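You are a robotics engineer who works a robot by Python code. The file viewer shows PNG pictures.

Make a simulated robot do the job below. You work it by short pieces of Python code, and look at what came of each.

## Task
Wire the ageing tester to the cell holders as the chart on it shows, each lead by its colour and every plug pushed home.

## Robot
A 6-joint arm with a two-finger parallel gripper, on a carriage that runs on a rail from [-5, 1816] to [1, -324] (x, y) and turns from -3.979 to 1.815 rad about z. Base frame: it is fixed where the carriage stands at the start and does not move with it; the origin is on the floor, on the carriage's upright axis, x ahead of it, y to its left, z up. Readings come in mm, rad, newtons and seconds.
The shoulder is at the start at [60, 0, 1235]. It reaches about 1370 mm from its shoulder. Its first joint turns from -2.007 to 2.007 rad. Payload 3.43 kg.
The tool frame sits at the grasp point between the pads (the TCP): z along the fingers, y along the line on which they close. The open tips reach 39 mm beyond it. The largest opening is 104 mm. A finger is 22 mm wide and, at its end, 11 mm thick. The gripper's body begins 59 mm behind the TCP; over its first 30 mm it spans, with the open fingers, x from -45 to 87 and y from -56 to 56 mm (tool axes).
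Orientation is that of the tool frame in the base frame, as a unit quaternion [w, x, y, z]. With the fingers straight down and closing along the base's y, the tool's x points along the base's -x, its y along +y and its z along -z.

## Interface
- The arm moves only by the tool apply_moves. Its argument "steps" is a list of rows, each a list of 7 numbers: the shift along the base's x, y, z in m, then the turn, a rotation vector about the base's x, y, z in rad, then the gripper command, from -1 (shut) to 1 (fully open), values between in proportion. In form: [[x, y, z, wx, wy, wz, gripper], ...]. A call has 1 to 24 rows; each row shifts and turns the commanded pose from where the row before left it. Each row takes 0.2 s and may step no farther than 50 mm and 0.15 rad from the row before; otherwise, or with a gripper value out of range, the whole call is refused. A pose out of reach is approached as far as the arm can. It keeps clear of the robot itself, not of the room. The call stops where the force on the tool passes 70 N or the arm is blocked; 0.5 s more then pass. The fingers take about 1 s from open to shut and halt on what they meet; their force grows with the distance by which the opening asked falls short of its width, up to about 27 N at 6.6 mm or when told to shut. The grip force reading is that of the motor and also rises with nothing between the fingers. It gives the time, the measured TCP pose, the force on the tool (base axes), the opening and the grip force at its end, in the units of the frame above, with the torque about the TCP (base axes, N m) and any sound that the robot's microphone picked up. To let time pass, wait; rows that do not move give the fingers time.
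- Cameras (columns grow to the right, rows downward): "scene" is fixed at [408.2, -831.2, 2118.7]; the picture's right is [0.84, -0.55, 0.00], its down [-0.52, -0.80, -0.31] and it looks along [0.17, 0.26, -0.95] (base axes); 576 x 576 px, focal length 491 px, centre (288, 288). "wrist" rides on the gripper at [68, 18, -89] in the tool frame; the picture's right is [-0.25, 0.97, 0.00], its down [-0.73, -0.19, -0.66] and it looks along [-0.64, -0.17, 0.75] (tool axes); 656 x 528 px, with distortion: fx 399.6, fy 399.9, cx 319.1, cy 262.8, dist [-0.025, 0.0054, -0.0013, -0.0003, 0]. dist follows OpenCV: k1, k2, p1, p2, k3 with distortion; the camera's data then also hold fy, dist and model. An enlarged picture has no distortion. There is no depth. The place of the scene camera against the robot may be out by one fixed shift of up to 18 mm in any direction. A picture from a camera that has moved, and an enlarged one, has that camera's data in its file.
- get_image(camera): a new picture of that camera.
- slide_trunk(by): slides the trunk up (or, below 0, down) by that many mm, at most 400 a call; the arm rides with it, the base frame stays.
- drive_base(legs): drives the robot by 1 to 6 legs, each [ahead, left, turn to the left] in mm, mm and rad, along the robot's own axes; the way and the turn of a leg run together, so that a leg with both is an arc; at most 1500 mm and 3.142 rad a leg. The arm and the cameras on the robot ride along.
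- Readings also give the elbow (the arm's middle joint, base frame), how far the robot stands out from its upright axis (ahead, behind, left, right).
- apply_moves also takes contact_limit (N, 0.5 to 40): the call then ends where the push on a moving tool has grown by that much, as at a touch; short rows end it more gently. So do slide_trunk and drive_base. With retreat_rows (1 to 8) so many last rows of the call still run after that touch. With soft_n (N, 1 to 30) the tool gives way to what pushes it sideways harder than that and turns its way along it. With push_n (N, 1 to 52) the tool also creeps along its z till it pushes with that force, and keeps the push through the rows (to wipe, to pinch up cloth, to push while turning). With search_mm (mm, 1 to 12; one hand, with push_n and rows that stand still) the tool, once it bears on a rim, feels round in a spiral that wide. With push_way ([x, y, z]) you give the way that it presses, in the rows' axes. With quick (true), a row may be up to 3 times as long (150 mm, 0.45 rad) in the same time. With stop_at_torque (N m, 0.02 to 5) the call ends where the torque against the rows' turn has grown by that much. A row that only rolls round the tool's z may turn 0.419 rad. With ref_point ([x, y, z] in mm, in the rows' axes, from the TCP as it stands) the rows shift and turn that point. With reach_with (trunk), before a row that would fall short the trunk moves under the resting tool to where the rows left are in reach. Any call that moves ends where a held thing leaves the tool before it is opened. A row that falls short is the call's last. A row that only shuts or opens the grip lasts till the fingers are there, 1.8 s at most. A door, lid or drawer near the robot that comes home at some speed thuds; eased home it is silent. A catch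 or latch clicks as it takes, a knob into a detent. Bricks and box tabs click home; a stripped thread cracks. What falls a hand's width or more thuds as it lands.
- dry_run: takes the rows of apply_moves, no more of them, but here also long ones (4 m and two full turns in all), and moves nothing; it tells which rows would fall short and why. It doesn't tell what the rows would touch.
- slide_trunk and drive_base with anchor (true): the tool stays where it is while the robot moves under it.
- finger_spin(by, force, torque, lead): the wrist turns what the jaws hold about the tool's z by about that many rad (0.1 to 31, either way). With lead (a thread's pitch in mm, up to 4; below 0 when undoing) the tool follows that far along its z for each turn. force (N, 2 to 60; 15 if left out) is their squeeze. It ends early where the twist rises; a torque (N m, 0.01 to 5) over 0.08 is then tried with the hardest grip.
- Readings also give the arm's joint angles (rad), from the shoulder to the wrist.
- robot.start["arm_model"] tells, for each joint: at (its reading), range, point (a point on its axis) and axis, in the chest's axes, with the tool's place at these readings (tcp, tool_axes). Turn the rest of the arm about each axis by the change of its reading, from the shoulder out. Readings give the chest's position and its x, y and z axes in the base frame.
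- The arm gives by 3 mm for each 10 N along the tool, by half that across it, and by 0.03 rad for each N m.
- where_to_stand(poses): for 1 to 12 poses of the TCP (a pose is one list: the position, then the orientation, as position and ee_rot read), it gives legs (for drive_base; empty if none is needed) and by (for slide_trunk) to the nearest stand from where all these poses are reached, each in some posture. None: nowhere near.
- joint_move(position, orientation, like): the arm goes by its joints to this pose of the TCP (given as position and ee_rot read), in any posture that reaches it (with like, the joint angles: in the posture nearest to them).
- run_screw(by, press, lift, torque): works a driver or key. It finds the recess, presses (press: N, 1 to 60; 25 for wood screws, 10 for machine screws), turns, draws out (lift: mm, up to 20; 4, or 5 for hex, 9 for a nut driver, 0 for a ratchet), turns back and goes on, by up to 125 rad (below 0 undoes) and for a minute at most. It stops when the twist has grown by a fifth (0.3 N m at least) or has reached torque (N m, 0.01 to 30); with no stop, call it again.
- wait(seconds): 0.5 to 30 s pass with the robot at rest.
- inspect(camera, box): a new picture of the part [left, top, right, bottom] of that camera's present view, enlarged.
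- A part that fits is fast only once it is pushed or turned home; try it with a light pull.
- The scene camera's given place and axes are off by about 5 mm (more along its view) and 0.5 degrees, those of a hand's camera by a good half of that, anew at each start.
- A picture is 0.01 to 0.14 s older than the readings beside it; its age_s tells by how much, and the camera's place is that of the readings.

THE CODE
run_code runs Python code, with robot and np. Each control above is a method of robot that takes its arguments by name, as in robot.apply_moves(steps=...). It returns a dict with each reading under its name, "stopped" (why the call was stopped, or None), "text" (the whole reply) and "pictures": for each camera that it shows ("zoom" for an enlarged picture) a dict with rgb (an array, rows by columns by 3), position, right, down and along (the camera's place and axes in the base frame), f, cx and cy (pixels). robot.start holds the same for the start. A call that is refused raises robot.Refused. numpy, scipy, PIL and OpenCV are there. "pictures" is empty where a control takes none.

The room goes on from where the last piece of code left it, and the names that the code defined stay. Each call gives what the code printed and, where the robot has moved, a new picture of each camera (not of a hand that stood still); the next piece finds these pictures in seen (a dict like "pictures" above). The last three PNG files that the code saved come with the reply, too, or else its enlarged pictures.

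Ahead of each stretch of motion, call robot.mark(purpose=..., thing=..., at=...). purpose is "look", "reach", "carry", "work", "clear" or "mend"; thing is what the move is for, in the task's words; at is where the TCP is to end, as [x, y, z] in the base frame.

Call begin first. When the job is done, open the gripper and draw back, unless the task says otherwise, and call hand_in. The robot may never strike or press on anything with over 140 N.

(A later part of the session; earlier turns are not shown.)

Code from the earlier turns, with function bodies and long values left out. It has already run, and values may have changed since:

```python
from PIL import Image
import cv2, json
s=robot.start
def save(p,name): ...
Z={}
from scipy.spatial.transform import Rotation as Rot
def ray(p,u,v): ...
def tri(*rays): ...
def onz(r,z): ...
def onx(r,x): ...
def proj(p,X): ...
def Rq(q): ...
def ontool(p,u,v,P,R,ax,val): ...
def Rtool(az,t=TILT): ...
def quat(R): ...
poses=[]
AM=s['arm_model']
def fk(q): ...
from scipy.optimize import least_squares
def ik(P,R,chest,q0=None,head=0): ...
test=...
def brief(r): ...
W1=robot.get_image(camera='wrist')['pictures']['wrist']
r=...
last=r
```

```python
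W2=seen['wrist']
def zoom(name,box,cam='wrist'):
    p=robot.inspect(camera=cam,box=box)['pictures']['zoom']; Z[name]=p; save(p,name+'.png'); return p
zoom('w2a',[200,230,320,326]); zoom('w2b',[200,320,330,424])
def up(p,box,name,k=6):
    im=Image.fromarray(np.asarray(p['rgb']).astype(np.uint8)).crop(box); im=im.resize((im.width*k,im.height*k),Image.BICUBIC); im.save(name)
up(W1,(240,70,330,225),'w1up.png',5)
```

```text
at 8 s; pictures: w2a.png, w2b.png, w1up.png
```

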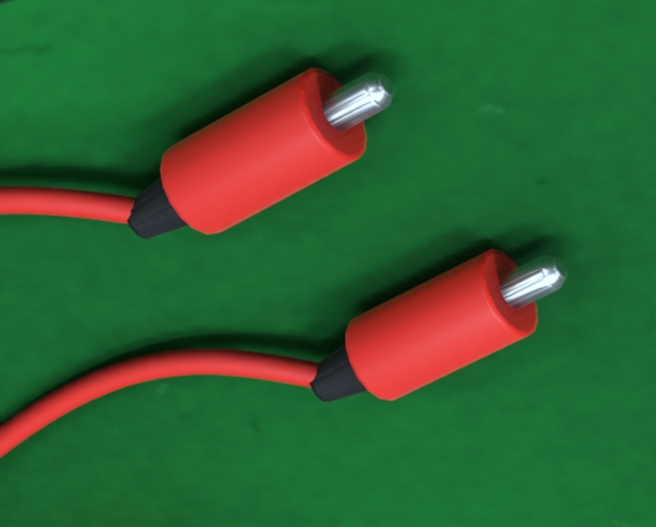

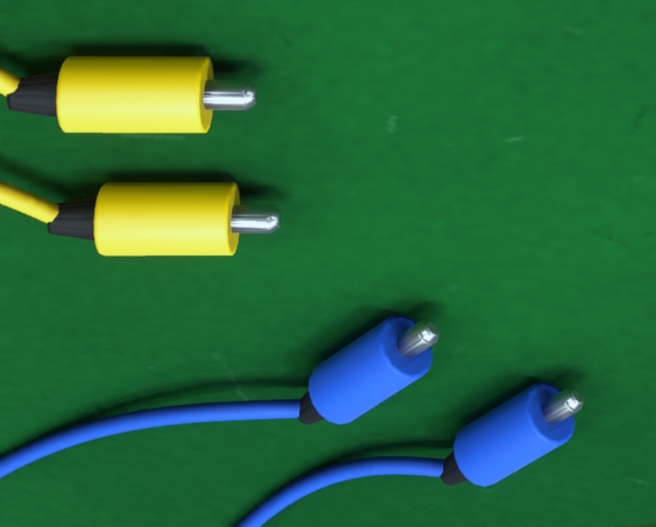

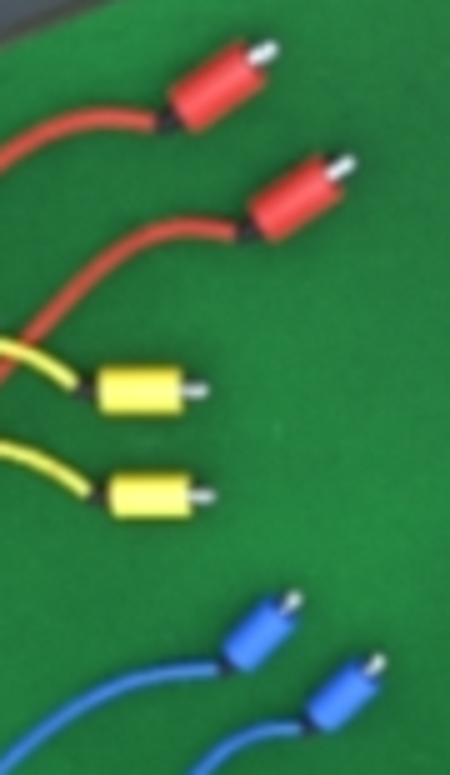

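```python
def projN(p,X):
    q=np.asarray(X,float)-p['position']
    c=np.stack([q@p['right'],q@p['down'],q@p['along']],-1)
    x=c[...,0]/c[...,2];y=c[...,1]/c[...,2]
    if p.get('dist') is not None:
        k1,k2,p1,p2,k3=p['dist'];r2=x*x+y*y;g=1+k1*r2+k2*r2*r2
        x,y=x*g+2*p1*x*y+p2*(r2+2*x*x),y*g+p1*(r2+2*y*y)+2*p2*x*y
    return np.stack([p['cx']+p['f']*x,p['cy']+p.get('fy',p['f'])*y],-1)
def cmask(p,col):
    a=np.asarray(p['rgb']).astype(float);R,G,B=a[...,0],a[...,1],a[...,2]
    if col=='r': return (R>G*1.25+12)&(R>B*1.25+12)&(R>60)
    if col=='y': return (R>G*0.78)&(R>B*1.3+25)&(G>B*1.3+25)&(R>80)&(G>R*0.7)
    if col=='b': return (B>G*1.1+10)&(B>R*1.5+10)&(B>75)
def axis(az,el=0): return np.array([np.cos(az)*np.cos(el),np.sin(az)*np.cos(el),np.sin(el)])
def cyl(c,a,r,s0,s1,n=48):
    u=np.cross(a,[0,0,1.]);u/=np.linalg.norm(u);v=np.cross(u,a)
    th=np.linspace(0,2*np.pi,n,endpoint=False);ring=r*(np.outer(np.cos(th),u)+np.outer(np.sin(th),v))
    return np.r_[c+a*s0+ring,c+a*s1+ring]
from scipy.spatial import ConvexHull
def hulldist(pts2,Q):
    h=ConvexHull(pts2);return (Q@h.equations[:,:2].T+h.equations[:,2]).max(1)
def blob(p,col,near,open_px=0):
    m=cmask(p,col).astype(np.uint8)
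    if open_px: m=cv2.morphologyEx(m,cv2.MORPH_OPEN,cv2.getStructuringElement(cv2.MORPH_ELLIPSE,(open_px,open_px)))
    n,lab,st,cen=cv2.connectedComponentsWithStats(m)
    i=1+np.argmin([np.linalg.norm(cen[j]-near)+(1e4 if st[j,4]<20 else 0) for j in range(1,n)])
    c=max(cv2.findContours((lab==i).astype(np.uint8),cv2.RETR_EXTERNAL,cv2.CHAIN_APPROX_NONE)[0],key=len)[:,0].astype(float)
    d=hulldist(c,c)
    return c[d>-1.2]
def fitplug(views,col,c0,az0,size=None,z=None,show=None):
    obs=[(p,blob(p,col,projN(p,c0),op)) for p,op in views]
    def unpack(x):
        c=np.array([x[0],x[1],x[2] if z is None else z]);r,L=(x[4],x[5]) if size is None else size
        return c,x[3],r,L
    def f(x):
        c,az,r,L=unpack(x);M=cyl(c,axis(az),r,-L/2,L/2)
        return np.concatenate([(hulldist(projN(p,M),Q)+0.5)*np.linalg.norm(c-p['position'])/p['f']*np.sqrt(100/len(Q)) for p,Q in obs]+[1e-3*(x-x0)])
    x0=np.array([*c0,az0,7.2,26.])
    o=least_squares(f,x0,loss='soft_l1',f_scale=.3,x_scale=[1,1,1,.05,1,1])
    c,az,r,L=unpack(o.x)
    return c,az,r,L,np.sqrt(np.mean(o.fun**2))
G0=dict(r1=((488,-459,804),102),r2=((528,-450,804),102),y1=((569,-523,804),69),y2=((606,-537,804),70),b1=((670,-524,804),119),b2=((706,-506,804),118))
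PL={}
for k,(c,az) in G0.items():
    v=[(Z['w2a' if k[0]=='r' else 'w2b'],5),(W1,3)]
    PL[k]=fitplug(v,k[0],np.array(c,float),np.radians(az));print(k,PL[k][0],np.degrees(PL[k][1]),PL[k][2:])
    if k[0]=='r' or k=='y1':
        o=fitplug(v+[(Z['wplugs'],5)],k[0],np.array(c,float),np.radians(az));print('   ',o[0],np.degrees(o[1]),o[2:])
    o=fitplug([(Z['plugs'],5)],k[0],np.array(c,float)-[6,3,0],np.radians(az),z=805);print('   scene',o[0],np.degrees(o[1]),o[2:])
```

```text
r1 [ 486.665 -449.898  819.105] 102.57821166034182 (np.float64(6.796224521053494), np.float64(24.343998060957276), np.float64(0.9153651331592702))
    [ 492.416 -453.66   810.926] 102.83076164573727 (np.float64(7.03161979064563), np.float64(25.52644960291997), np.float64(1.413901885003439))
   scene [ 481.682 -459.768  805.   ] 102.84216204615188 (np.float64(7.213732941752909), np.float64(24.82567381515919), np.float64(0.17678109396407585))
r2 [ 526.436 -441.682  817.581] 102.73549634555357 (np.float64(6.830437738243064), np.float64(24.559585078273287), np.float64(0.8384700441128603))
    [ 532.205 -444.423  810.951] 102.73751157558839 (np.float64(7.020626823390119), np.float64(25.539606558204646), np.float64(1.435904659154439))
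   scene [ 521.746 -450.546  805.   ] 102.30304142547777 (np.float64(7.167691167287636), np.float64(24.54435689240056), np.float64(0.2433393659720891))
y1 [ 567.988 -514.125  815.674] 70.57362548481773 (np.float64(6.8189538260260285), np.float64(25.193819288298293), np.float64(1.0901062894028013))
    [ 572.635 -517.287  811.398] 69.60832787402231 (np.float64(6.908894050018006), np.float64(25.782586355378825), np.float64(1.6668837802645102))
   scene [ 562.831 -524.711  805.   ] 69.21402888889557 (np.float64(7.241864521069604), np.float64(25.40531008096629), np.float64(0.14756399037416493))
y2 [ 602.643 -526.511  816.664] 70.09648616112297 (np.float64(6.676269366014711), np.float64(25.184990542371406), np.float64(1.1849091256261188))
   scene [ 599.468 -538.44   805.   ] 69.32351993072898 (np.float64(7.226175988686162), np.float64(25.23235418004761), np.float64(0.17493664825424135))
b1 [ 552.566 -203.051  762.931] 118.58018582772218 (np.float64(8.240649991073923), np.float64(1198.8386579948678), np.float64(2.874208364023867))
   scene [ 663.777 -525.476  805.   ] 117.11668000535747 (np.float64(7.272606262926743), np.float64(25.988938051470075), np.float64(0.15174331002246952))
b2 [ 782.062 -534.385  903.581] -55.8089261588493 (np.float64(95.56435710397562), np.float64(178.83527731795851), np.float64(5.2260766006764845))
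   scene [ 699.708 -506.891  805.   ] 117.11649028264938 (np.float64(7.352683507498643), np.float64(25.970948620221936), np.float64(0.15256544743639383))
at 8 s; pictures: none, as the robot has not moved
```

```python
TILT=np.radians(15)
def Rtool(az,t=None):
    t=TILT if t is None else t
    a=np.array([np.cos(az),np.sin(az),0]);up_=np.array([0,0,1.])
    z=a*np.sin(t)-up_*np.cos(t); x=-a*np.cos(t)-up_*np.sin(t); y=np.cross(z,x)
    return np.column_stack([x,y,z])
def pose(r): return np.array(r['position'],float),Rq(r['ee_rot']).as_matrix()
def g_of(w): return float(np.clip(2*w/104-1,-1,1))
from scipy.interpolate import CubicSpline, PchipInterpolator
from scipy.spatial.transform import Slerp
def bez(pts,u):
    pts=[np.array(p,float) for p in pts]
    while len(pts)>1: pts=[a*(1-u)+b*u for a,b in zip(pts[:-1],pts[1:])]
    return pts[0]
def rows_for(P0,R0,pts,R1,w0,w1,vmax=42,wmax=.135,rot_span=(0,1),w_span=(0,.6),nmin=2,nmax=24):
    """Bezier from P0 through control points pts; orientation slerped within rot_span; eased ends"""
    ctrl=[P0]+list(pts);us=np.linspace(0,1,401);Ps=np.array([bez(ctrl,u) for u in us])
    rv=Rot.from_matrix(R1@R0.T).as_rotvec();ang=np.linalg.norm(rv)
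    fr=lambda u,sp: np.clip((u-sp[0])/(sp[1]-sp[0]),0,1)
    cost=np.maximum(np.linalg.norm(np.diff(Ps,axis=0),axis=1)/vmax,np.diff(fr(us,rot_span))*ang/wmax)+1e-9
    S=np.r_[0,np.cumsum(cost)];T=S[-1]
    n=max(nmin,int(np.ceil(T))+ (2 if T>2 else 1))
    while True:
        wgt=np.minimum(1,np.minimum(np.arange(n)+1,n-np.arange(n))/2.5)
        if T/wgt.sum()*wgt.max()<=1.03: break
        n+=1
    uu=np.interp(np.cumsum(wgt)/wgt.sum()*T,S,us)
    rows=[];Pp=P0;fp=0
    for u in uu:
        P=bez(ctrl,u);f=fr(u,rot_span)
        w=w0+(w1-w0)*fr(u,w_span)
        rows.append([*map(float,(P-Pp)/1000),*map(float,rv*(f-fp)),g_of(w)]);Pp=P;fp=f
    return rows
def go(pts,R1=None,w0=None,w1=None,dry=False,kw={},**k):
    global last
    P0,R0=pose(last);R1=R0 if R1 is None else R1
    rows=rows_for(P0,R0,pts,R1,w0,w0 if w1 is None else w1,**k)
    if dry:
        print(len(rows),robot.dry_run(steps=rows[:24])['text']);return rows
    for i in range(0,len(rows),24):
        last=robot.apply_moves(steps=rows[i:i+24],**kw)
        if last['stopped']: break
    brief(last);P,R=pose(last)
    print('rows',len(rows),'err',P-pts[-1],Rot.from_matrix(R@R1.T).as_rotvec())
    return last
GZ=36.0; BACK=2.0
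def grasp_pose(c,az):
    R=Rtool(az);return np.array(c)-axis(az)*BACK-R[:,2]*GZ,R
Pg,Rg=grasp_pose([706,-502,810],np.radians(117.3))
Ppre=Pg-Rg[:,2]*80
print(Pg,Ppre)
robot.mark(purpose='reach',thing='blue lead, first plug',at=Pg.tolist())
rows=go([[520,-420,975],Ppre-Rg[:,2]*40,Ppre],Rg,104,32,dry=True)
```

```text
[ 711.191 -512.057  844.773] [ 720.687 -530.456  922.047]
19 would fall short: row 4, 5, 6, 7, 8, 9, 10, 11, 12, 13, 14, 15, 16, 17, 18 (row 4: the arm would meet the robot's body; short by 10.0 mm and 0.052 rad; the last pose is in reach with the trunk moved by 100.0 mm; with reach_with the robot looks for a place from which the rows are in reach)
at 8 s; pictures: scene, wrist
```

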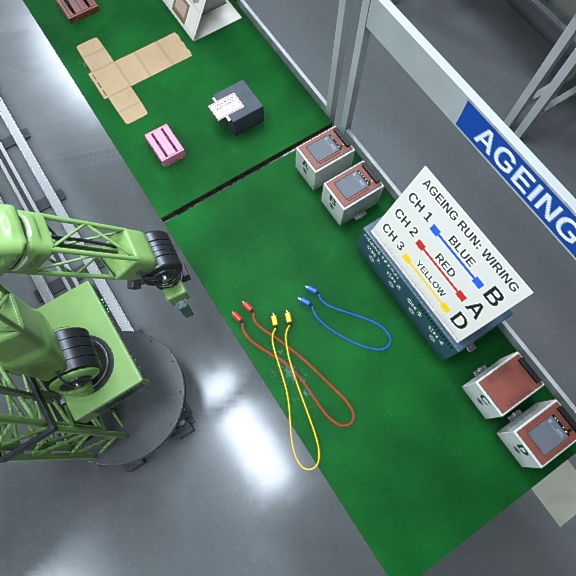

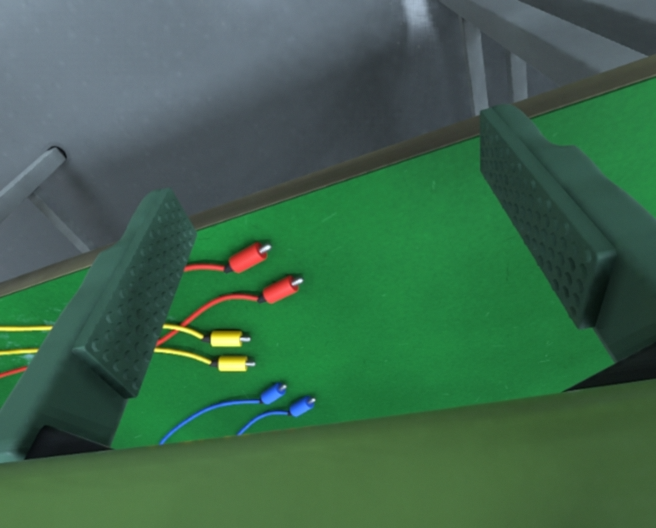

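```python
def dry_to(P,R,via=None):
    P0,R0=pose(last);rows=[]
    for Pi,Ri in (via or [])+[(P,R)]:
        rows.append([*map(float,(np.array(Pi)-P0)/1000),*map(float,Rot.from_matrix(Ri@R0.T).as_rotvec()),0.]);P0,R0=np.array(Pi,float),Ri
    return robot.dry_run(steps=rows)['text']
ch=np.array(last['chest position'])
P0,R0=pose(last);P=P0.copy();R=R0.copy();q=np.array(last['joint angles'])
for i,rw in enumerate(rows):
    P=P+np.array(rw[:3])*1000;R=Rot.from_rotvec(rw[3:6]).as_matrix()@R
    q,e=ik(P,R,ch,q);print(i+1,P.round(),q,round(e,1))
for n,p,az in test:
    R=Rtool(np.radians(az));print(n,ik(p,R,ch,q0=[0.3,0.7,0,1.9,0.3,0.5,-np.radians(az)-.3])[0],dry_to(p,R,via=[([650,-358,955],R0)]))
```

```text
1 [ 403. -363.  956.] [ 0.13   0.005  0.     2.545  0.008  0.591 -0.08 ] 0.0
2 [ 421. -372.  958.] [ 0.156  0.025  0.     2.513  0.033  0.598 -0.225] 0.0
3 [ 445. -384.  961.] [ 0.188  0.054  0.     2.47   0.064  0.609 -0.404] 0.0
4 [ 470. -397.  963.] [ 0.216  0.085  0.     2.424  0.094  0.625 -0.58 ] 0.0
5 [ 495. -411.  964.] [ 0.243  0.119  0.     2.375  0.123  0.644 -0.752] 0.0
6 [ 521. -424.  964.] [ 0.266  0.154  0.     2.325  0.149  0.668 -0.917] 0.0
7 [ 546. -438.  964.] [ 0.286  0.19   0.     2.272  0.171  0.695 -1.075] 0.0
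8 [ 571. -451.  963.] [ 0.304  0.226  0.     2.219  0.189  0.725 -1.228] 0.0
9 [ 595. -465.  961.] [ 0.319  0.262  0.     2.166  0.203  0.756 -1.374] 0.0
10 [ 618. -477.  959.] [ 0.332  0.298  0.     2.113  0.214  0.79  -1.515] 0.0
11 [ 639. -489.  957.] [ 0.342  0.332  0.     2.062  0.222  0.824 -1.651] 0.0
12 [ 659. -500.  954.] [ 0.351  0.365  0.     2.013  0.226  0.858 -1.782] 0.0
13 [ 676. -509.  950.] [ 0.357  0.396  0.     1.969  0.228  0.89  -1.91 ] 0.0
14 [ 691. -517.  946.] [ 0.362  0.424  0.     1.929  0.227  0.921 -2.036] 0.0
15 [ 704. -524.  941.] [ 0.365  0.449  0.     1.895  0.225  0.948 -2.158] 0.0
16 [ 713. -528.  936.] [ 0.366  0.471  0.     1.869  0.221  0.97  -2.279] 0.0
17 [ 719. -531.  930.] [ 0.366  0.488  0.     1.852  0.215  0.988 -2.399] 0.0
18 [ 721. -531.  925.] [ 0.364  0.499  0.     1.846  0.21   0.997 -2.493] 0.0
19 [ 721. -530.  922.] [ 0.363  0.503  0.     1.846  0.207  1.    -2.54 ] 0.0
A [-0.17   0.578  0.     1.825 -0.094  0.482  0.248] every row is in reach
B [ 0.017  0.567  0.     1.851  0.01   0.463 -0.025] every row is in reach
1 [ 0.272  0.597  0.     1.783  0.142  0.513 -0.387] would fall short: row 2 (row 2: the arm would meet the robot's body; short by 107.0 mm and 0.105 rad; the last pose is in reach with the trunk moved by 100.0 mm; with reach_with the robot looks for a place from which the rows are in reach)
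2 [ 0.379  0.63   0.     1.711  0.18   0.564 -0.521] would fall short: row 2 (row 2: the arm would meet the robot's body; short by 217.0 mm and 0.175 rad; no clear posture reaches the last pose from here; with reach_with the robot looks for a place from which the rows are in reach)
3 [ 0.48   0.674  0.     1.613  0.204  0.632 -0.631] would fall short: row 2 (row 2: the arm would meet the robot's body; short by 308.0 mm and 0.209 rad; no clear posture reaches the last pose from here; with reach_with the robot looks for a place from which the rows are in reach)
D [ 0.827  1.13   0.     0.562  0.2    1.277 -0.868] would fall short: row 2 (row 2: the arm would meet the robot's body; short by 717.0 mm and 0.244 rad; no clear posture reaches the last pose from here; with reach_with the robot looks for a place from which the rows are in reach)
r1 [ 0.437  0.365  0.     2.442  0.419  0.533 -2.6  ] would fall short: row 2 (row 2: the arm would meet the robot's body; short by 136.0 mm and 1.134 rad; no clear posture reaches the last pose from here; with reach_with the robot looks for a place from which the rows are in reach)
r2 [ 0.39   0.392  0.     2.375  0.412  0.563 -2.541] would fall short: row 2 (row 2: the arm would meet the robot's body; short by 111.0 mm and 1.065 rad; no clear posture reaches the last pose from here; it does with the tool turned by [-0.506, -0.105, 0.0] rad about the base axes; with reach_with the robot looks for a place from which the rows are in reach)
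b2 [ 0.354  0.568  0.     1.955  0.236  0.83  -2.591] would fall short: row 2 (row 2: the arm would meet the robot's body; short by 124.0 mm and 1.309 rad; the last pose is in reach with the trunk moved by 100.0 mm; with reach_with the robot looks for a place from which the rows are in reach)
b1 [ 0.393  0.544  0.     2.014  0.225  0.804 -2.645] would fall short: row 2 (row 2: the arm would meet the robot's body; short by 138.0 mm and 1.414 rad; no clear posture reaches the last pose from here; with reach_with the robot looks for a place from which the rows are in reach)
y1 [ 0.504  0.422  0.     2.303  0.545  0.518 -2.198] would fall short: row 2 (row 2: the arm would meet the robot's body; short by 150.0 mm and 0.873 rad; no clear posture reaches the last pose from here; with reach_with the robot looks for a place from which the rows are in reach)
y2 [ 0.495  0.454  0.     2.226  0.509  0.555 -2.147] would fall short: row 2 (row 2: the arm would meet the robot's body; short by 151.0 mm and 0.873 rad; no clear posture reaches the last pose from here; with reach_with the robot looks for a place from which the rows are in reach)
at 8 s; pictures: scene, wrist
```

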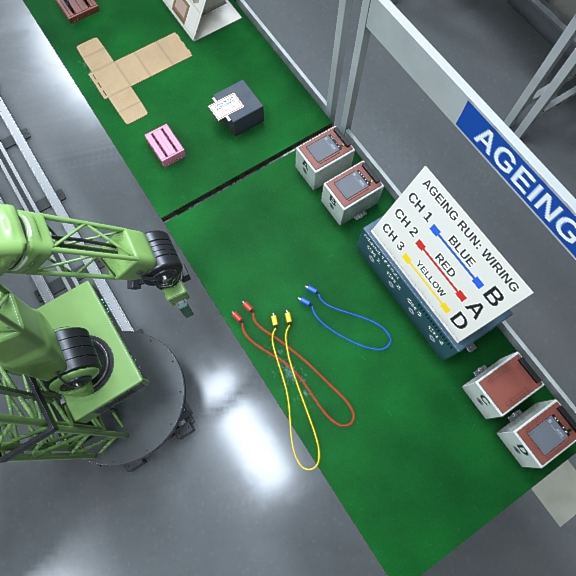

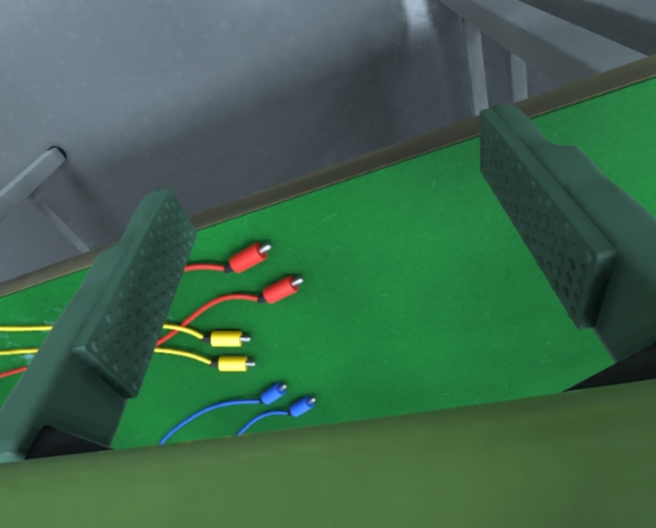

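```python
zoom('body',[0,190,280,470],'scene');pass
```

```text
at 8 s; pictures: body.png
```

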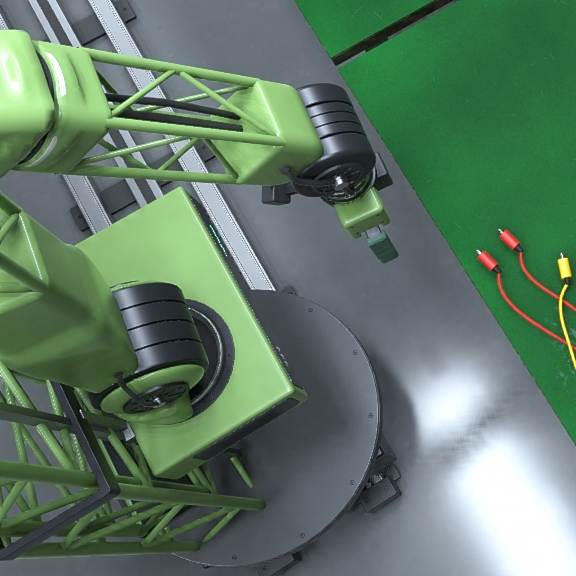

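```python
import re
def dry_q(qs):
    P0,R0=pose(last);rows=[];ch=np.array(last['chest position']);A=np.array(last['chest axes']).T
    for q in qs:
        p,r,_=fk(q);Pi=A@p+ch;Ri=Rot.from_matrix(A@r).as_matrix()
        rows.append([*map(float,(Pi-P0)/1000),*map(float,Rot.from_matrix(Ri@R0.T).as_rotvec()),0.]);P0,R0=Pi,Ri
    return robot.dry_run(steps=rows)['text']
for q2,q4 in [(0.2,2.3),(0.35,2.4),(0.5,1.9),(0.6,1.8),(0.7,1.9),(0.8,1.9),(0.9,1.8),(1.1,0.9)]:
    out=[]
    for sg in (1,-1):
        qs=[[sg*0.04*i,q2,0,q4,0,0.6,0] for i in range(0,22)]
        t=dry_q(qs);m=re.search(r'row (\d+)',t)
        out.append((round(sg*0.04*(int(m.group(1))-1),2),t[t.find('('):][:50],t[:t.find('(')][-20:]) if m else t)
    print(q2,q4,out)
```

```text
0.2 2.3 [(0.24, "(row 7: the arm would meet the robot's body; short", ' 18, 19, 20, 21, 22 '), (-0.24, "(row 7: the arm would meet the robot's body; short", ' 18, 19, 20, 21, 22 ')]
0.35 2.4 [(0.24, "(row 7: the arm would meet the robot's body; short", ' 18, 19, 20, 21, 22 '), (-0.24, "(row 7: the arm would meet the robot's body; short", ' 18, 19, 20, 21, 22 ')]
0.5 1.9 [(0.24, "(row 7: the arm would meet the robot's body; short", ' 18, 19, 20, 21, 22 '), (-0.24, "(row 7: the arm would meet the robot's body; short", ' 18, 19, 20, 21, 22 ')]
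0.6 1.8 [(0.24, "(row 7: the arm would meet the robot's body; short", ' 18, 19, 20, 21, 22 '), (-0.24, "(row 7: the arm would meet the robot's body; short", ' 18, 19, 20, 21, 22 ')]
0.7 1.9 [(0.24, "(row 7: the arm would meet the robot's body; short", ' 18, 19, 20, 21, 22 '), (-0.24, "(row 7: the arm would meet the robot's body; short", ' 18, 19, 20, 21, 22 ')]
0.8 1.9 [(0.24, "(row 7: the arm would meet the robot's body; short", ' 18, 19, 20, 21, 22 '), (-0.24, "(row 7: the arm would meet the robot's body; short", ' 18, 19, 20, 21, 22 ')]
0.9 1.8 [(0.24, "(row 7: the arm would meet the robot's body; short", ' 18, 19, 20, 21, 22 '), (-0.24, "(row 7: the arm would meet the robot's body; short", ' 18, 19, 20, 21, 22 ')]
1.1 0.9 [(0.24, "(row 7: the arm would meet the robot's body; short", ' 18, 19, 20, 21, 22 '), (-0.24, "(row 7: the arm would meet the robot's body; short", ' 18, 19, 20, 21, 22 ')]
at 8 s; pictures: scene, wrist
```

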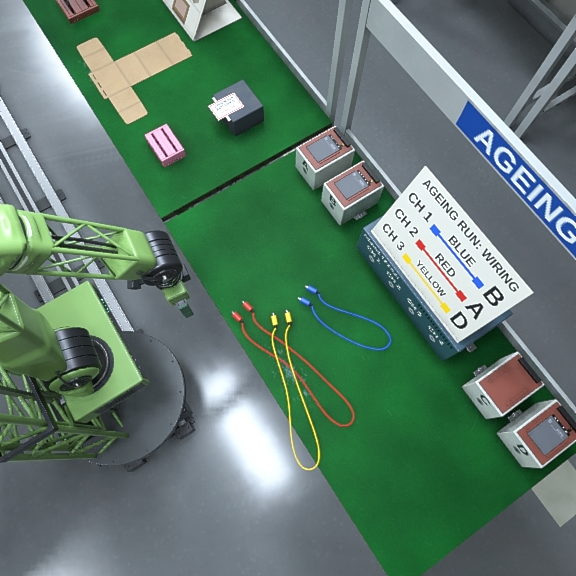

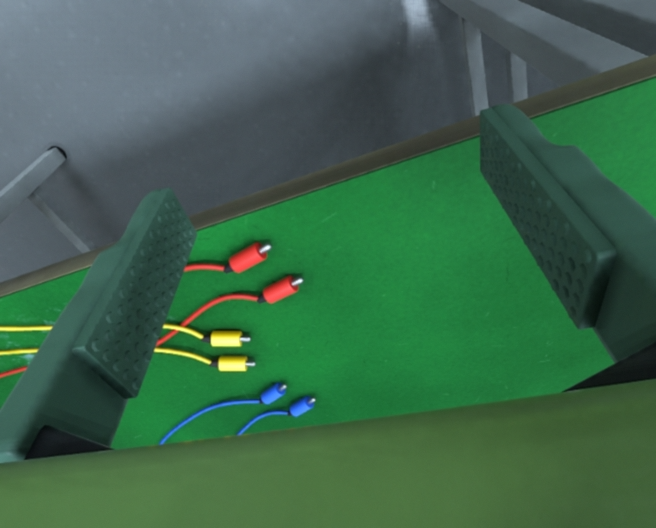

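```python
test2=test+[('Apre',[780,-191,900],0),('Dpre',[780,-1133,900],0),('3pre',[780,-709,900],0),('r1pre',[492,-490,930],102),('b1pre',[680,-555,930],118),('y1pre',[560,-555,930],69)]
for h in (-0.66,-0.16):
    print(h)
    for n,p,az in test2:
        q,e=ik(p,Rtool(np.radians(az)),np.array([1,-319,937]),q0=[0.,0.7,0,1.9,0.3,0.5,-np.radians(az)-.3],head=h)
        print('  ',n,q,round(e,1))
```

```text
-0.66
   A [-0.873  0.702  0.     1.841 -0.162  0.347  0.358] 0.0
   B [-0.691  0.686  0.     1.882 -0.026  0.312  0.055] 0.0
   1 [-0.437  0.703  0.     1.836  0.167  0.351 -0.372] 0.0
   2 [-0.328  0.727  0.     1.775  0.218  0.4   -0.523] 0.0
   3 [-0.226  0.761  0.     1.688  0.245  0.467 -0.641] 0.0
   D [ 0.136  1.117  0.     0.81   0.216  1.039 -0.89 ] 0.0
   r1 [-0.303  0.551  0.     2.515  0.803  0.308 -2.932] 0.0
   r2 [-0.344  0.565  0.     2.441  0.714  0.349 -2.794] 0.0
   b2 [-0.36   0.689  0.     2.007  0.304  0.656 -2.62 ] 0.0
   b1 [-0.322  0.668  0.     2.07   0.299  0.623 -2.677] 0.0
   y1 [-0.225  0.58   0.     2.375  0.92   0.331 -2.535] 0.0
   y2 [-0.23   0.6    0.     2.295  0.8    0.369 -2.402] 0.0
   Apre [-0.899  0.595  0.     2.022 -0.227  0.276  0.449] 0.0
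   Dpre [ 0.195  0.986  0.     1.066  0.246  0.93  -0.987] 0.0
   3pre [-0.179  0.657  0.     1.866  0.311  0.403 -0.754] 0.0
   r1pre [-0.268  0.386  0.     2.433  0.447  0.517 -2.584] 0.0
   b1pre [-0.299  0.566  0.     1.988  0.24   0.801 -2.606] 0.0
   y1pre [-0.188  0.433  0.     2.312  0.574  0.494 -2.198] 0.0
-0.16
   A [-0.342  0.686  0.     1.882 -0.149  0.319  0.317] 0.0
   B [-0.155  0.675  0.     1.912  0.004  0.293 -0.009] 0.0
   1 [ 0.1    0.699  0.     1.849  0.197  0.347 -0.437] 0.0
   2 [ 0.209  0.725  0.     1.78   0.241  0.402 -0.579] 0.0
   3 [ 0.31   0.763  0.     1.684  0.26   0.474 -0.688] 0.0
   D [ 0.661  1.146  0.     0.741  0.216  1.084 -0.906] 0.0
   r1 [ 0.259  0.551  0.     2.517  0.754  0.311 -2.946] 0.0
   r2 [ 0.213  0.565  0.     2.445  0.679  0.352 -2.817] 0.0
   b2 [ 0.181  0.687  0.     2.013  0.29   0.658 -2.65 ] 0.0
   b1 [ 0.221  0.667  0.     2.073  0.283  0.626 -2.706] 0.0
   y1 [ 0.329  0.581  0.     2.372  0.88   0.34  -2.548] 0.0
   y2 [ 0.321  0.601  0.     2.292  0.769  0.379 -2.421] 0.0
   Apre [-0.364  0.58   0.     2.061 -0.215  0.249  0.406] 0.0
   Dpre [ 0.72   1.009  0.     1.011  0.245  0.967 -1.004] 0.0
   3pre [ 0.36   0.66   0.     1.859  0.326  0.414 -0.805] 0.0
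   r1pre [ 0.293  0.386  0.     2.432  0.42   0.525 -2.618] 0.0
   b1pre [ 0.243  0.566  0.     1.99   0.227  0.805 -2.638] 0.0
   y1pre [ 0.365  0.436  0.     2.307  0.554  0.507 -2.231] 0.0
at 8 s; pictures: none, as the robot has not moved
```

```python
Pg,Rg=grasp_pose([606,-532,810],np.radians(69.5))
Ppre=Pg-Rg[:,2]*80
robot.mark(purpose='reach',thing='yellow lead, first plug',at=Pg.tolist())
last=robot.drive_base(legs=[[0,0,-0.66]]); print(last['text'])
W3=robot.get_image(camera='wrist')['pictures']['wrist']
print(Ppre)
rows=go([[480,-590,975],Ppre-Rg[:,2]*40,Ppre],Rg,104,32,dry=True)
```

```text
time: 9.8
position: [285.5, -592.1, 954.4]
ee_rot: [-0.001, 0.375, 0.927, 0.001]
contact_force: [-0.3, -0.1, 0.4]
wrist_torque: [0.01, -0.02, -0.02]
opening: 104.0
grip_force: 0.0
joint angles: [0.115, -0.003, 0.0, 2.564, 0.002, 0.585, -0.012]
elbow: [79.7, -387.1, 1524.5]
trunk travel left (down, up): [-452.0, 538.0]
robot x, y, heading: [-0.7, -318.7, -0.663]
stands out: [457.0, 1570.0, 1941.0, 268.0]
chest position: [0.5, -319.3, 836.7]
chest axes: [[0.7871, -0.6168, 0.0], [0.6168, 0.7871, 0.0001], [-0.0001, -0.0001, 1.0]]
[ 594.785 -561.995  922.047]
17 would fall short: row 14, 15 (row 14: the arm would meet the robot's body; short by 7.0 mm and 0.087 rad; the last pose is in reach with the trunk moved by 100.0 mm; with reach_with the robot looks for a place from which the rows are in reach)
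at 10 s; pictures: scene, wrist
```

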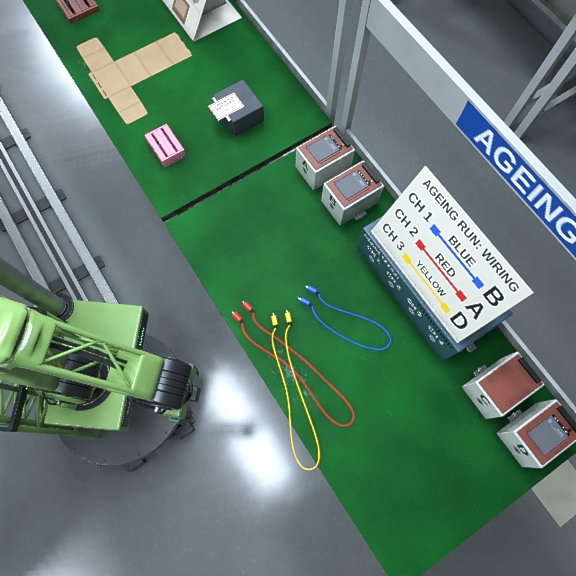

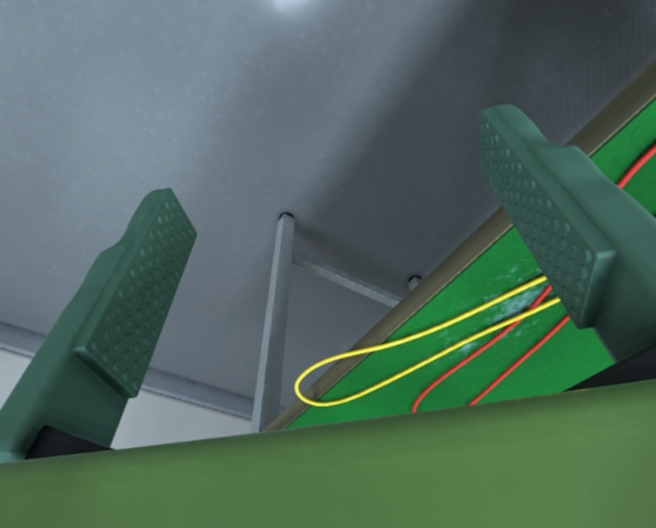

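```python
Pa=Pg-Rg[:,2]*115
rows=go([[470,-595,985],Pa-Rg[:,2]*20,Pa],Rg,104,32,dry=True)
if 'every row' in robot.dry_run(steps=rows)['text']:
    go([[470,-595,985],Pa-Rg[:,2]*20,Pa],Rg,104,32)
    last=robot.slide_trunk(by=100,anchor=True); print(last['text'])
```

```text
17 every row is in reach
{'stopped': None, 'time': 13.7, 'position': [591.9, -570.1, 954.1], 'ee_rot': [0.106, -0.565, 0.815, 0.072], 'contact_force': [0.1, 0.4, -0.2], 'wrist_torque': [0.01, 0.01, -0.02], 'opening': 32.9, 'grip_force': 0.0, 'joint angles': [-0.197, 0.307, 0.0, 2.126, 0.372, 0.77, -1.957]}
["joints allow a turn about the tool's z of: [4.887, -1.047]"]
rows 17 err [ 0.287  0.38  -1.755] [-0.005 -0.001 -0.001]
time: 15.7
position: [591.5, -570.4, 954.3]
ee_rot: [0.107, -0.563, 0.816, 0.072]
contact_force: [-0.1, 0.9, 0.3]
wrist_torque: [-0.03, -0.04, -0.05]
opening: 32.9
grip_force: 0.1
joint angles: [-0.197, 0.426, 0.0, 2.218, 0.482, 0.579, -2.094]
elbow: [342.1, -502.4, 1544.3]
trunk travel left (down, up): [-552.0, 438.0]
robot x, y, heading: [-0.7, -318.7, -0.663]
stands out: [703.0, 1571.0, 1940.0, 268.0]
chest position: [1.3, -318.8, 934.7]
chest axes: [[0.7867, -0.6173, 0.0], [0.6173, 0.7867, 0.0], [0.0, 0.0, 1.0]]
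at 16 s; pictures: scene, wrist
```

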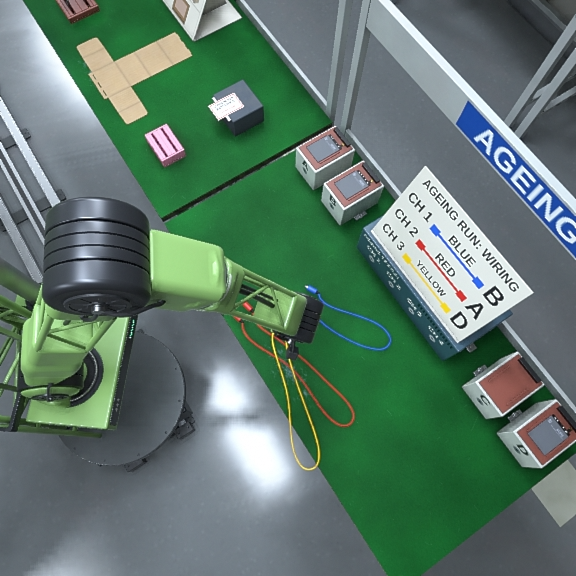

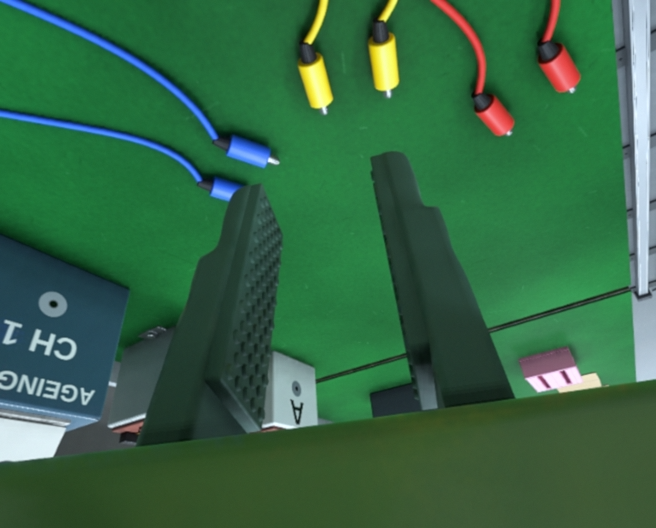

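```python
W4=seen['wrist'];R4=dict(last)
zoom('w4y',[280,15,420,127]);zoom('w4r',[460,30,600,142]);zoom('w4b',[170,120,290,216]);zoom('w4c',[0,250,130,354]);zoom('w4a',[250,345,350,425]);zoom('w4f',[200,130,460,340])
def sheet(names,out,cols=2):
    ims=[Image.fromarray(np.asarray(Z[n]['rgb']).astype(np.uint8)) for n in names]
    W=max(i.width for i in ims);H=max(i.height for i in ims);rw=(len(ims)+cols-1)//cols
    S=Image.new('RGB',(W*cols,H*rw))
    for k,i in enumerate(ims):S.paste(i,((k%cols)*W,(k//cols)*H))
    S.save(out)
sheet(['w4y','w4r','w4b','w4c'],'sheet.png')
```

```text
at 16 s; pictures: w4a.png, w4f.png, sheet.png
```

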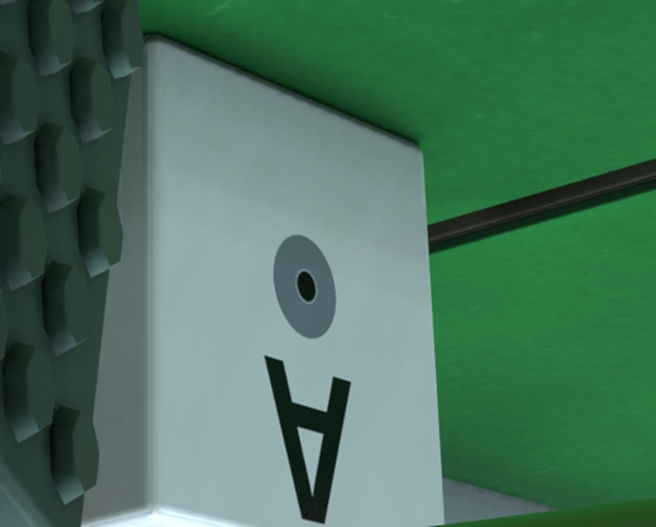

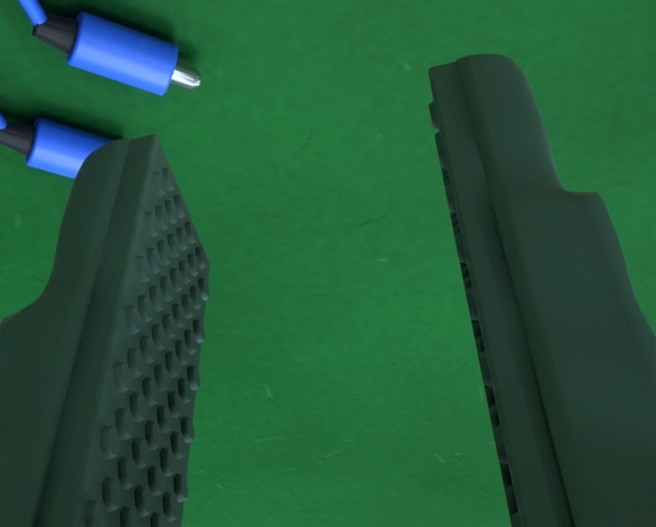

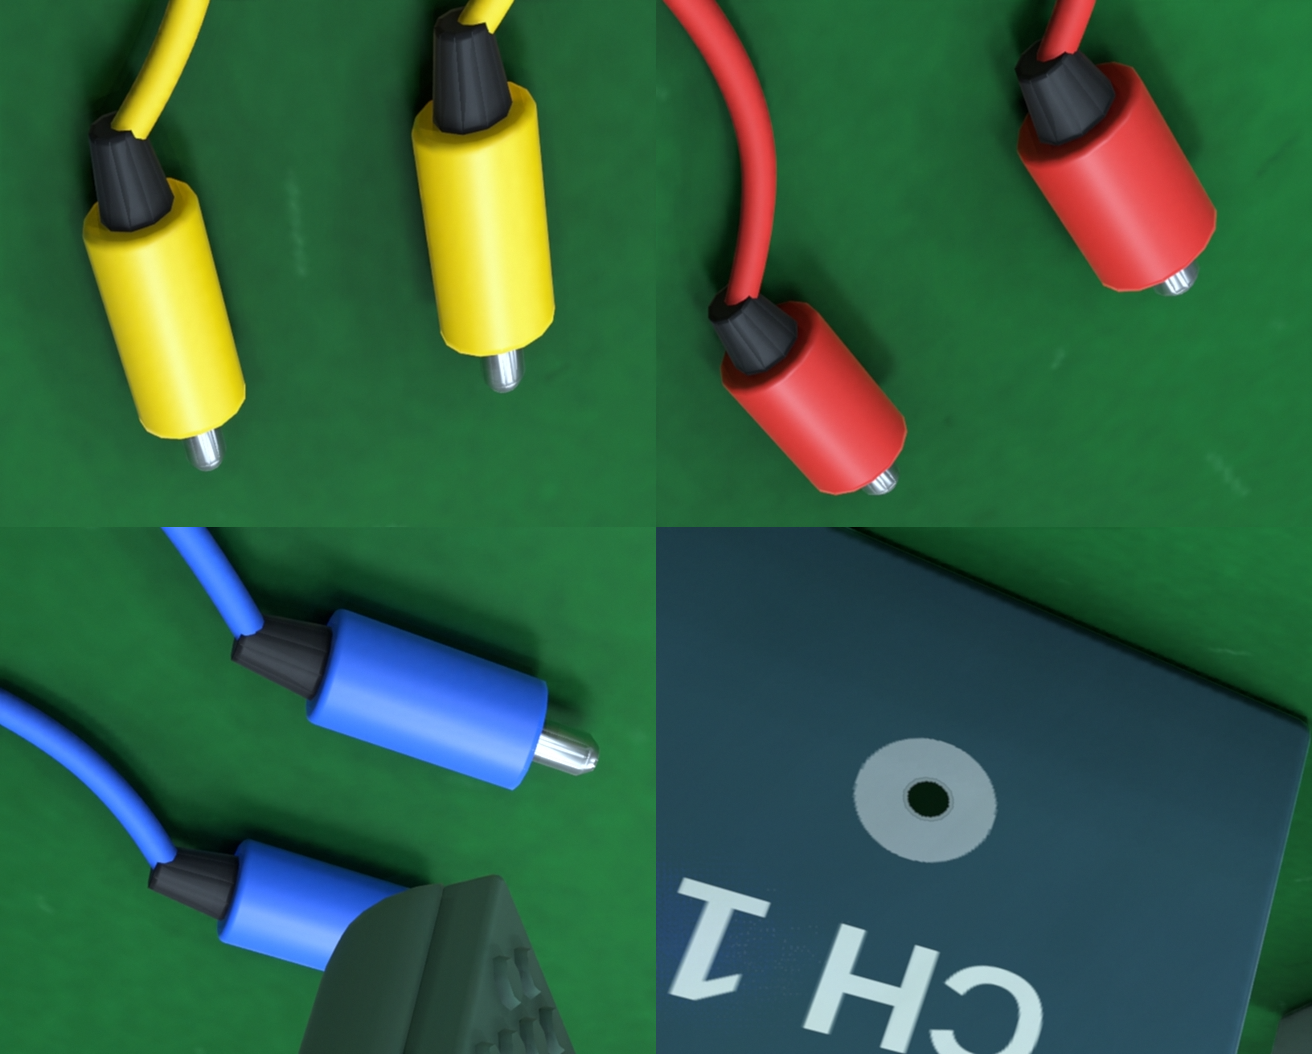

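```python
def darkc(p,uv,rad):
    a=np.asarray(p['rgb']).astype(float).mean(2);u,v=uv
    for it in range(4):
        yy,xx=np.mgrid[:a.shape[0],:a.shape[1]];d=np.hypot(xx-u,yy-v);m=d<=rad
        hi=np.percentile(a[m],70);lo=a[m].min();w=np.clip((hi*.7+lo*.3-a)/(hi-lo),0,.5)*m
        u,v=(w*xx).sum()/w.sum(),(w*yy).sum()/w.sum()
    return np.array([u,v])
Z['W1']=W1
SOBS=[('A','ab',(103,265),7),('A','wab',(422,147),11),('A','W1',(497,244),2.6),('A','w4a',(306,286),24),
('B','ab',(244,451),7),('B','wab',(156,218),11),('B','W1',(422,265),2.6),
('1','tface',(109,159),5),('1','wt',(302,155),10),('1','W1',(330,290),2.6),('1','w4c',(272,272),36),
('2','tface',(189,264),5),('2','wt',(159,193),10),('2','W1',(291,301),2.6),
('3','tface',(272,373),5),('3','W1',(253,311),2.6),('4','tface',(358,487),5),('4','W1',(218,321),2.6),('C','cd',(151,249),6),('D','cd',(313,465),6)]
SO=[(n,k,darkc(Z[k],uv,r)) for n,k,uv,r in SOBS]
for x,y in zip(SO,SOBS): print(x,y[2])
VIEW=dict(plugs='S',ab='S',tface='S',cd='S',wplugs='0',wab='0',wt='0',W1='1',w2a='2',w2b='2',w4y='4',w4r='4',w4b='4',w4c='4',w4a='4')
POBS=[]
near={'plugs':dict(r1=(80,350),r2=(135,297),y1=(274,369),y2=(348,353),b1=(436,270),b2=(472,207)),
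 'wplugs':dict(r1=(298,130),r2=(390,216),y1=(302,363)),
 'w2a':dict(r1=(263,150),r2=(442,325)),'w2b':dict(y1=(135,95),y2=(167,219),b1=(370,370),b2=(514,435)),
 'w4y':dict(y2=(165,310),y1=(484,220)),'w4r':dict(r2=(158,398),r1=(462,180)),'w4b':dict(b1=(427,172)),
 'W1':dict(r1=(283,87),r2=(299,109),y1=(267.5,148),y2=(269.5,169),b1=(291.5,197),b2=(308.5,209))}
for k,d in near.items():
    for n,uv in d.items():
        Q=blob(Z[k],n[0],np.array(uv),3 if k=='W1' else 5)
        Q=Q[np.linspace(0,len(Q)-1,min(len(Q),50)).astype(int)]
        POBS.append((n,k,Q))
def corr(p,d):
    Rc=np.column_stack([p['right'],p['down'],p['along']]);Rc=Rot.from_matrix(Rc).as_matrix()
    q=dict(p);q['position']=np.array(p['position'])+Rc@d[:3];R2=Rc@Rot.from_rotvec(d[3:6]).as_matrix()
    q['right'],q['down'],q['along']=R2.T;return q
pn=['r1','r2','y1','y2','b1','b2'];sn=['A','B','1','2','3','4','C','D'];vn=['0','1','2','4']
def unpack(x):
    o={};i=0
    def take(n):
        nonlocal i;i+=n;return x[i-n:i]
    o['w']=take(6);o['s']=take(6);o['v']={k:take(6) for k in vn};o['p']={k:take(3) for k in pn};o['g']=take(3);o['so']={k:take(3) for k in sn};return o
x0=np.r_[np.zeros(12+6*len(vn)),np.concatenate([[G0[k][0][0],G0[k][0][1],np.radians(G0[k][1])] for k in pn]),[808,7,25.5],np.concatenate([[888,y,845] for y in (-191,-332,-528,-618,-709,-798,-993,-1133)])]
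def cam(o,k):
    v=VIEW[k];return corr(Z[k],o['s'] if v=='S' else o['w']+o['v'][v])
def res(x,det=False):
    o=unpack(x);C={k:cam(o,k) for k in VIEW};out=[];z,r,L=o['g']
    for n,k,Q in POBS:
        px,py,az=o['p'][n];c=np.array([px,py,z]);p=C[k]
        e=(hulldist(projN(p,cyl(c,axis(az),r,-L/2,L/2,24)),Q)+0.5)*np.linalg.norm(c-p['position'])/p['f']
        sg=0.6 if k=='W1' else 0.3 if VIEW[k] in 'S0' else 0.15
        if det: print(n,k,round(np.sqrt(np.mean(e**2)),2),round(e.mean(),2))
        out.append(e/sg*np.sqrt(6/len(Q)))
    for n,k,uv in SO:
        p=C[k];X=o['so'][n];e=(projN(p,X)-uv)*np.linalg.norm(X-p['position'])/p['f']
        if det: print(n,k,e)
        out.append(e/(0.6 if k=='W1' else 0.3))
    zs=np.array([o['so'][k][2] for k in sn]);out.append((zs-zs.mean())/0.3)
    out+= [o['w']/np.array([2,2,2,.004,.004,.004]),o['s']/np.array([12,12,12,.007,.007,.007])]+[o['v'][k]/np.array([.6,.6,.6,.0015,.0015,.0015]) for k in vn]
    return np.concatenate(out)
sol=least_squares(res,x0,x_scale='jac',loss='soft_l1',max_nfev=40);O=unpack(sol.x);res(sol.x,True);print(sol.cost)
cov=np.linalg.inv(sol.jac.T@sol.jac);SD=unpack(np.sqrt(np.diag(cov)))
np.set_printoptions(precision=4)
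for k in O: print(k,O[k]);
print(SD['w'],SD['g'],SD['p']['y2'])
```

```text
('A', 'ab', array([102.449, 264.78 ])) (103, 265)
('A', 'wab', array([421.45, 146.2 ])) (422, 147)
('A', 'W1', array([494.577, 245.122])) (497, 244)
('A', 'w4a', array([305.928, 285.926])) (306, 286)
('B', 'ab', array([243.575, 450.645])) (244, 451)
('B', 'wab', array([155.961, 217.561])) (156, 218)
('B', 'W1', array([421.833, 264.63 ])) (422, 265)
('1', 'tface', array([108.664, 159.125])) (109, 159)
('1', 'wt', array([301.767, 154.347])) (302, 155)
('1', 'W1', array([329.417, 289.697])) (330, 290)
('1', 'w4c', array([271.901, 271.739])) (272, 272)
('2', 'tface', array([188.664, 264.502])) (189, 264)
('2', 'wt', array([158.178, 192.95 ])) (159, 193)
('2', 'W1', array([290.15, 300.49])) (291, 301)
('3', 'tface', array([271.641, 373.541])) (272, 373)
('3', 'W1', array([252.849, 310.541])) (253, 311)
('4', 'tface', array([357.561, 486.688])) (358, 487)
('4', 'W1', array([217.887, 320.711])) (218, 321)
('C', 'cd', array([149.714, 249.793])) (151, 249)
('D', 'cd', array([312.961, 464.918])) (313, 465)
r1 plugs 0.26 0.04
r2 plugs 0.39 -0.06
y1 plugs 0.24 0.11
y2 plugs 0.22 0.08
b1 plugs 0.22 0.15
b2 plugs 0.29 0.16
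r1 wplugs 0.41 0.28
r2 wplugs 0.45 0.18
y1 wplugs 0.3 0.26
r1 w2a 0.11 -0.05
r2 w2a 0.08 -0.03
y1 w2b 0.18 -0.1
y2 w2b 0.21 -0.13
b1 w2b 0.14 -0.09
b2 w2b 0.17 -0.1
y2 w4y 0.15 0.02
y1 w4y 0.14 0.05
r2 w4r 0.14 -0.07
r1 w4r 0.13 -0.03
b1 w4b 0.16 -0.03
r1 W1 0.94 0.21
r2 W1 0.58 0.32
y1 W1 1.78 0.86
y2 W1 2.48 0.75
b1 W1 68.83 55.54
b2 W1 70.15 51.3
A ab [-0.112 -0.227]
A wab [-0.321 -0.215]
A W1 [4.587 3.967]
A w4a [-0.178 -0.256]
B ab [-0.054 -0.079]
B wab [-0.36  -0.161]
B W1 [2.287 4.221]
1 tface [ 0.147 -0.   ]
1 wt [0.045 0.154]
1 W1 [-0.74   4.501]
1 w4c [ 1.185 -4.016]
2 tface [-0.103  0.227]
2 wt [ 0.546 -0.194]
2 W1 [-2.328  4.065]
3 tface [-0.12  -0.128]
3 W1 [-3.381  4.244]
4 tface [-0.106 -0.129]
4 W1 [-5.905  3.352]
C cd [0.008 0.004]
D cd [0.01  0.006]
3826.3591893224775
w [ 5.1606  6.7371 69.1842  0.0107 -0.0028  0.0011]
s [-12.951  -13.6816 314.1577   0.0052  -0.0024   0.0026]
v {'0': array([-51.9102,  -0.4806,  90.6016,   0.0287,  -0.0234,  -0.0038]), '1': array([ -0.086 , -39.2398,  83.9577,   0.    ,   0.0048,  -0.0028]), '2': array([ 0.4045, 18.2217,  0.2036, -0.0149, -0.0018,  0.0074]), '4': array([18.6704,  0.5716, -4.1829,  0.0019,  0.0013,  0.0069])}
p {'r1': array([ 514.8388, -443.231 ,    1.7897]), 'r2': array([ 545.2608, -436.4854,    1.7862]), 'y1': array([ 575.9811, -492.4378,    1.2075]), 'y2': array([ 603.7386, -503.059 ,    1.2126]), 'b1': array([ 652.5446, -493.3384,    2.039 ]), 'b2': array([ 679.9452, -479.453 ,    2.0399])}
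g [831.4184   5.3102  19.6116]
so {'A': array([ 820.6433, -238.8924,  852.4754]), 'B': array([ 820.4536, -346.6572,  852.1897]), '1': array([ 819.9809, -496.6123,  852.5506]), '2': array([ 819.5134, -565.5743,  852.435 ]), '3': array([ 819.7288, -634.1071,  852.1947]), '4': array([ 819.5875, -702.9586,  852.1855]), 'C': array([ 819.1689, -851.8752,  852.3429]), 'D': array([ 818.8888, -958.3725,  852.3409])}
[ 8.4215 12.6528 28.6268  0.0053  0.0036  0.0034] [17.2123  0.4516  1.657 ] [11.9491  8.2745  0.0104]
at 16 s; pictures: none, as the robot has not moved
```

```python
POBS=[p for p in POBS if p[1]!='W1']
sol=least_squares(res,x0,x_scale='jac',loss='soft_l1',max_nfev=60);O=unpack(sol.x);res(sol.x,True);print(sol.cost)
cov=np.linalg.inv(sol.jac.T@sol.jac);SD=unpack(np.sqrt(np.diag(cov)))
for k in O: print(k,O[k]);
print(SD['w'],SD['g'],SD['p']['y2'])
for k in ('w4y','w4c','w2a','wab'): print(k,{a:b for a,b in Z[k].items() if a!='rgb'})
print({a:b for a,b in W4.items() if a!='rgb'})
```

```text
r1 plugs 0.31 0.08
r2 plugs 0.42 -0.04
y1 plugs 0.31 0.2
y2 plugs 0.29 0.16
b1 plugs 0.33 0.27
b2 plugs 0.34 0.28
r1 wplugs 0.22 0.1
r2 wplugs 0.25 0.09
y1 wplugs 0.27 0.19
r1 w2a 0.11 -0.02
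r2 w2a 0.08 0.01
y1 w2b 0.21 -0.1
y2 w2b 0.24 -0.13
b1 w2b 0.12 -0.07
b2 w2b 0.16 -0.08
y2 w4y 0.12 0.07
y1 w4y 0.12 0.08
r2 w4r 0.08 -0.01
r1 w4r 0.11 -0.07
b1 w4b 0.07 0.01
A ab [ 0.0885 -0.0105]
A wab [ 0.0012 -0.025 ]
A W1 [ 0.0518 -0.3781]
A w4a [-0.0047 -0.0127]
B ab [-0.0134 -0.0008]
B wab [-0.0319 -0.0532]
B W1 [0.1121 0.3335]
1 tface [0.0359 0.03  ]
1 wt [-0.0669 -0.0451]
1 W1 [0.2179 0.4431]
1 w4c [0.0495 0.0154]
2 tface [-0.0038  0.0219]
2 wt [-0.012  -0.0268]
2 W1 [0.133  0.1688]
3 tface [-0.0452  0.0329]
3 W1 [0.073 0.324]
4 tface [ 0.076  -0.1842]
4 W1 [-1.0233 -0.8776]
C cd [ 0. -0.]
D cd [-0. -0.]
60.38650561316177
w [-0.8967  1.1862  1.7571 -0.0046 -0.0023  0.0048]
s [-1.5688 -5.8869  3.1414  0.0038  0.0067 -0.0014]
v {'0': array([-0.1048, -0.1594,  0.1239,  0.0009, -0.0005, -0.0005]), '1': array([ 0.0402,  0.2706, -0.2024, -0.0031, -0.    ,  0.0004]), '2': array([-0.0939,  0.0181,  0.0274,  0.0005, -0.0007,  0.0003]), '4': array([ 0.0831, -0.0189,  0.1681, -0.0003,  0.001 ,  0.0002])}
p {'r1': array([ 494.0377, -456.2235,    1.7911]), 'r2': array([ 533.9417, -447.2294,    1.7875]), 'y1': array([ 574.5546, -520.8098,    1.2094]), 'y2': array([ 611.1095, -534.6076,    1.2133]), 'b1': array([ 675.345 , -521.3411,    2.0411]), 'b2': array([ 711.1897, -502.8141,    2.0401])}
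g [811.5448   6.9698  25.5275]
so {'A': array([ 891.7652, -192.3204,  849.3059]), 'B': array([ 891.861 , -332.2985,  849.2141]), '1': array([ 891.9625, -527.2937,  849.1956]), '2': array([ 892.0139, -617.2059,  849.2313]), '3': array([ 892.1852, -707.1013,  849.2005]), '4': array([ 892.4994, -796.955 ,  849.247 ]), 'C': array([ 892.512 , -991.7483,  849.2321]), 'D': array([  892.6189, -1131.3765,   849.2321])}
[1.0974 2.1426 1.9754 0.0013 0.002  0.0021] [2.7322 0.0276 0.1133] [0.999  1.0776 0.0078]
w4y {'position': array([ 545.2, -647.7, 1023.6]), 'right': array([-0.8185,  0.571 ,  0.0622]), 'down': array([0.367 , 0.4366, 0.8214]), 'along': array([ 0.4418,  0.6952, -0.567 ]), 'f': 1853.9, 'cx': 182.8, 'cy': 1157.7, 'age_s': 0.028}
w4c {'position': array([ 545.2, -647.7, 1023.6]), 'right': array([-0.8185,  0.571 ,  0.0622]), 'down': array([0.367 , 0.4366, 0.8214]), 'along': array([ 0.4418,  0.6952, -0.567 ]), 'f': 1957.3, 'cx': 1586.5, 'cy': 67.3, 'age_s': 0.028}
w2a {'position': array([ 328.3, -332.6, 1043.8]), 'right': array([ 0.3539,  0.9352, -0.0034]), 'down': array([ 0.7083, -0.2657,  0.654 ]), 'along': array([ 0.6107, -0.2338, -0.7566]), 'f': 2178.3, 'cx': 650.8, 'cy': 180.2, 'age_s': 0.016}
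wab {'position': array([ 328.3,  -13.5, 1443. ]), 'right': array([ 0.3528,  0.9357, -0.0021]), 'down': array([ 0.7076, -0.2653,  0.6549]), 'along': array([ 0.6123, -0.2326, -0.7557]), 'f': 1741.7, 'cx': 345.6, 'cy': 35.3, 'age_s': 0.031}
{'position': array([ 545.2, -647.7, 1023.6]), 'right': array([-0.8185,  0.571 ,  0.0622]), 'down': array([0.367 , 0.4366, 0.8214]), 'along': array([ 0.4418,  0.6952, -0.567 ]), 'f': 399.6, 'cx': 319.1, 'cy': 262.8, 'fy': 399.9, 'dist': array([-0.025 ,  0.0054, -0.0013, -0.0003,  0.    ]), 'model': 'radial', 'age_s': 0.028}
at 16 s; pictures: none, as the robot has not moved
```

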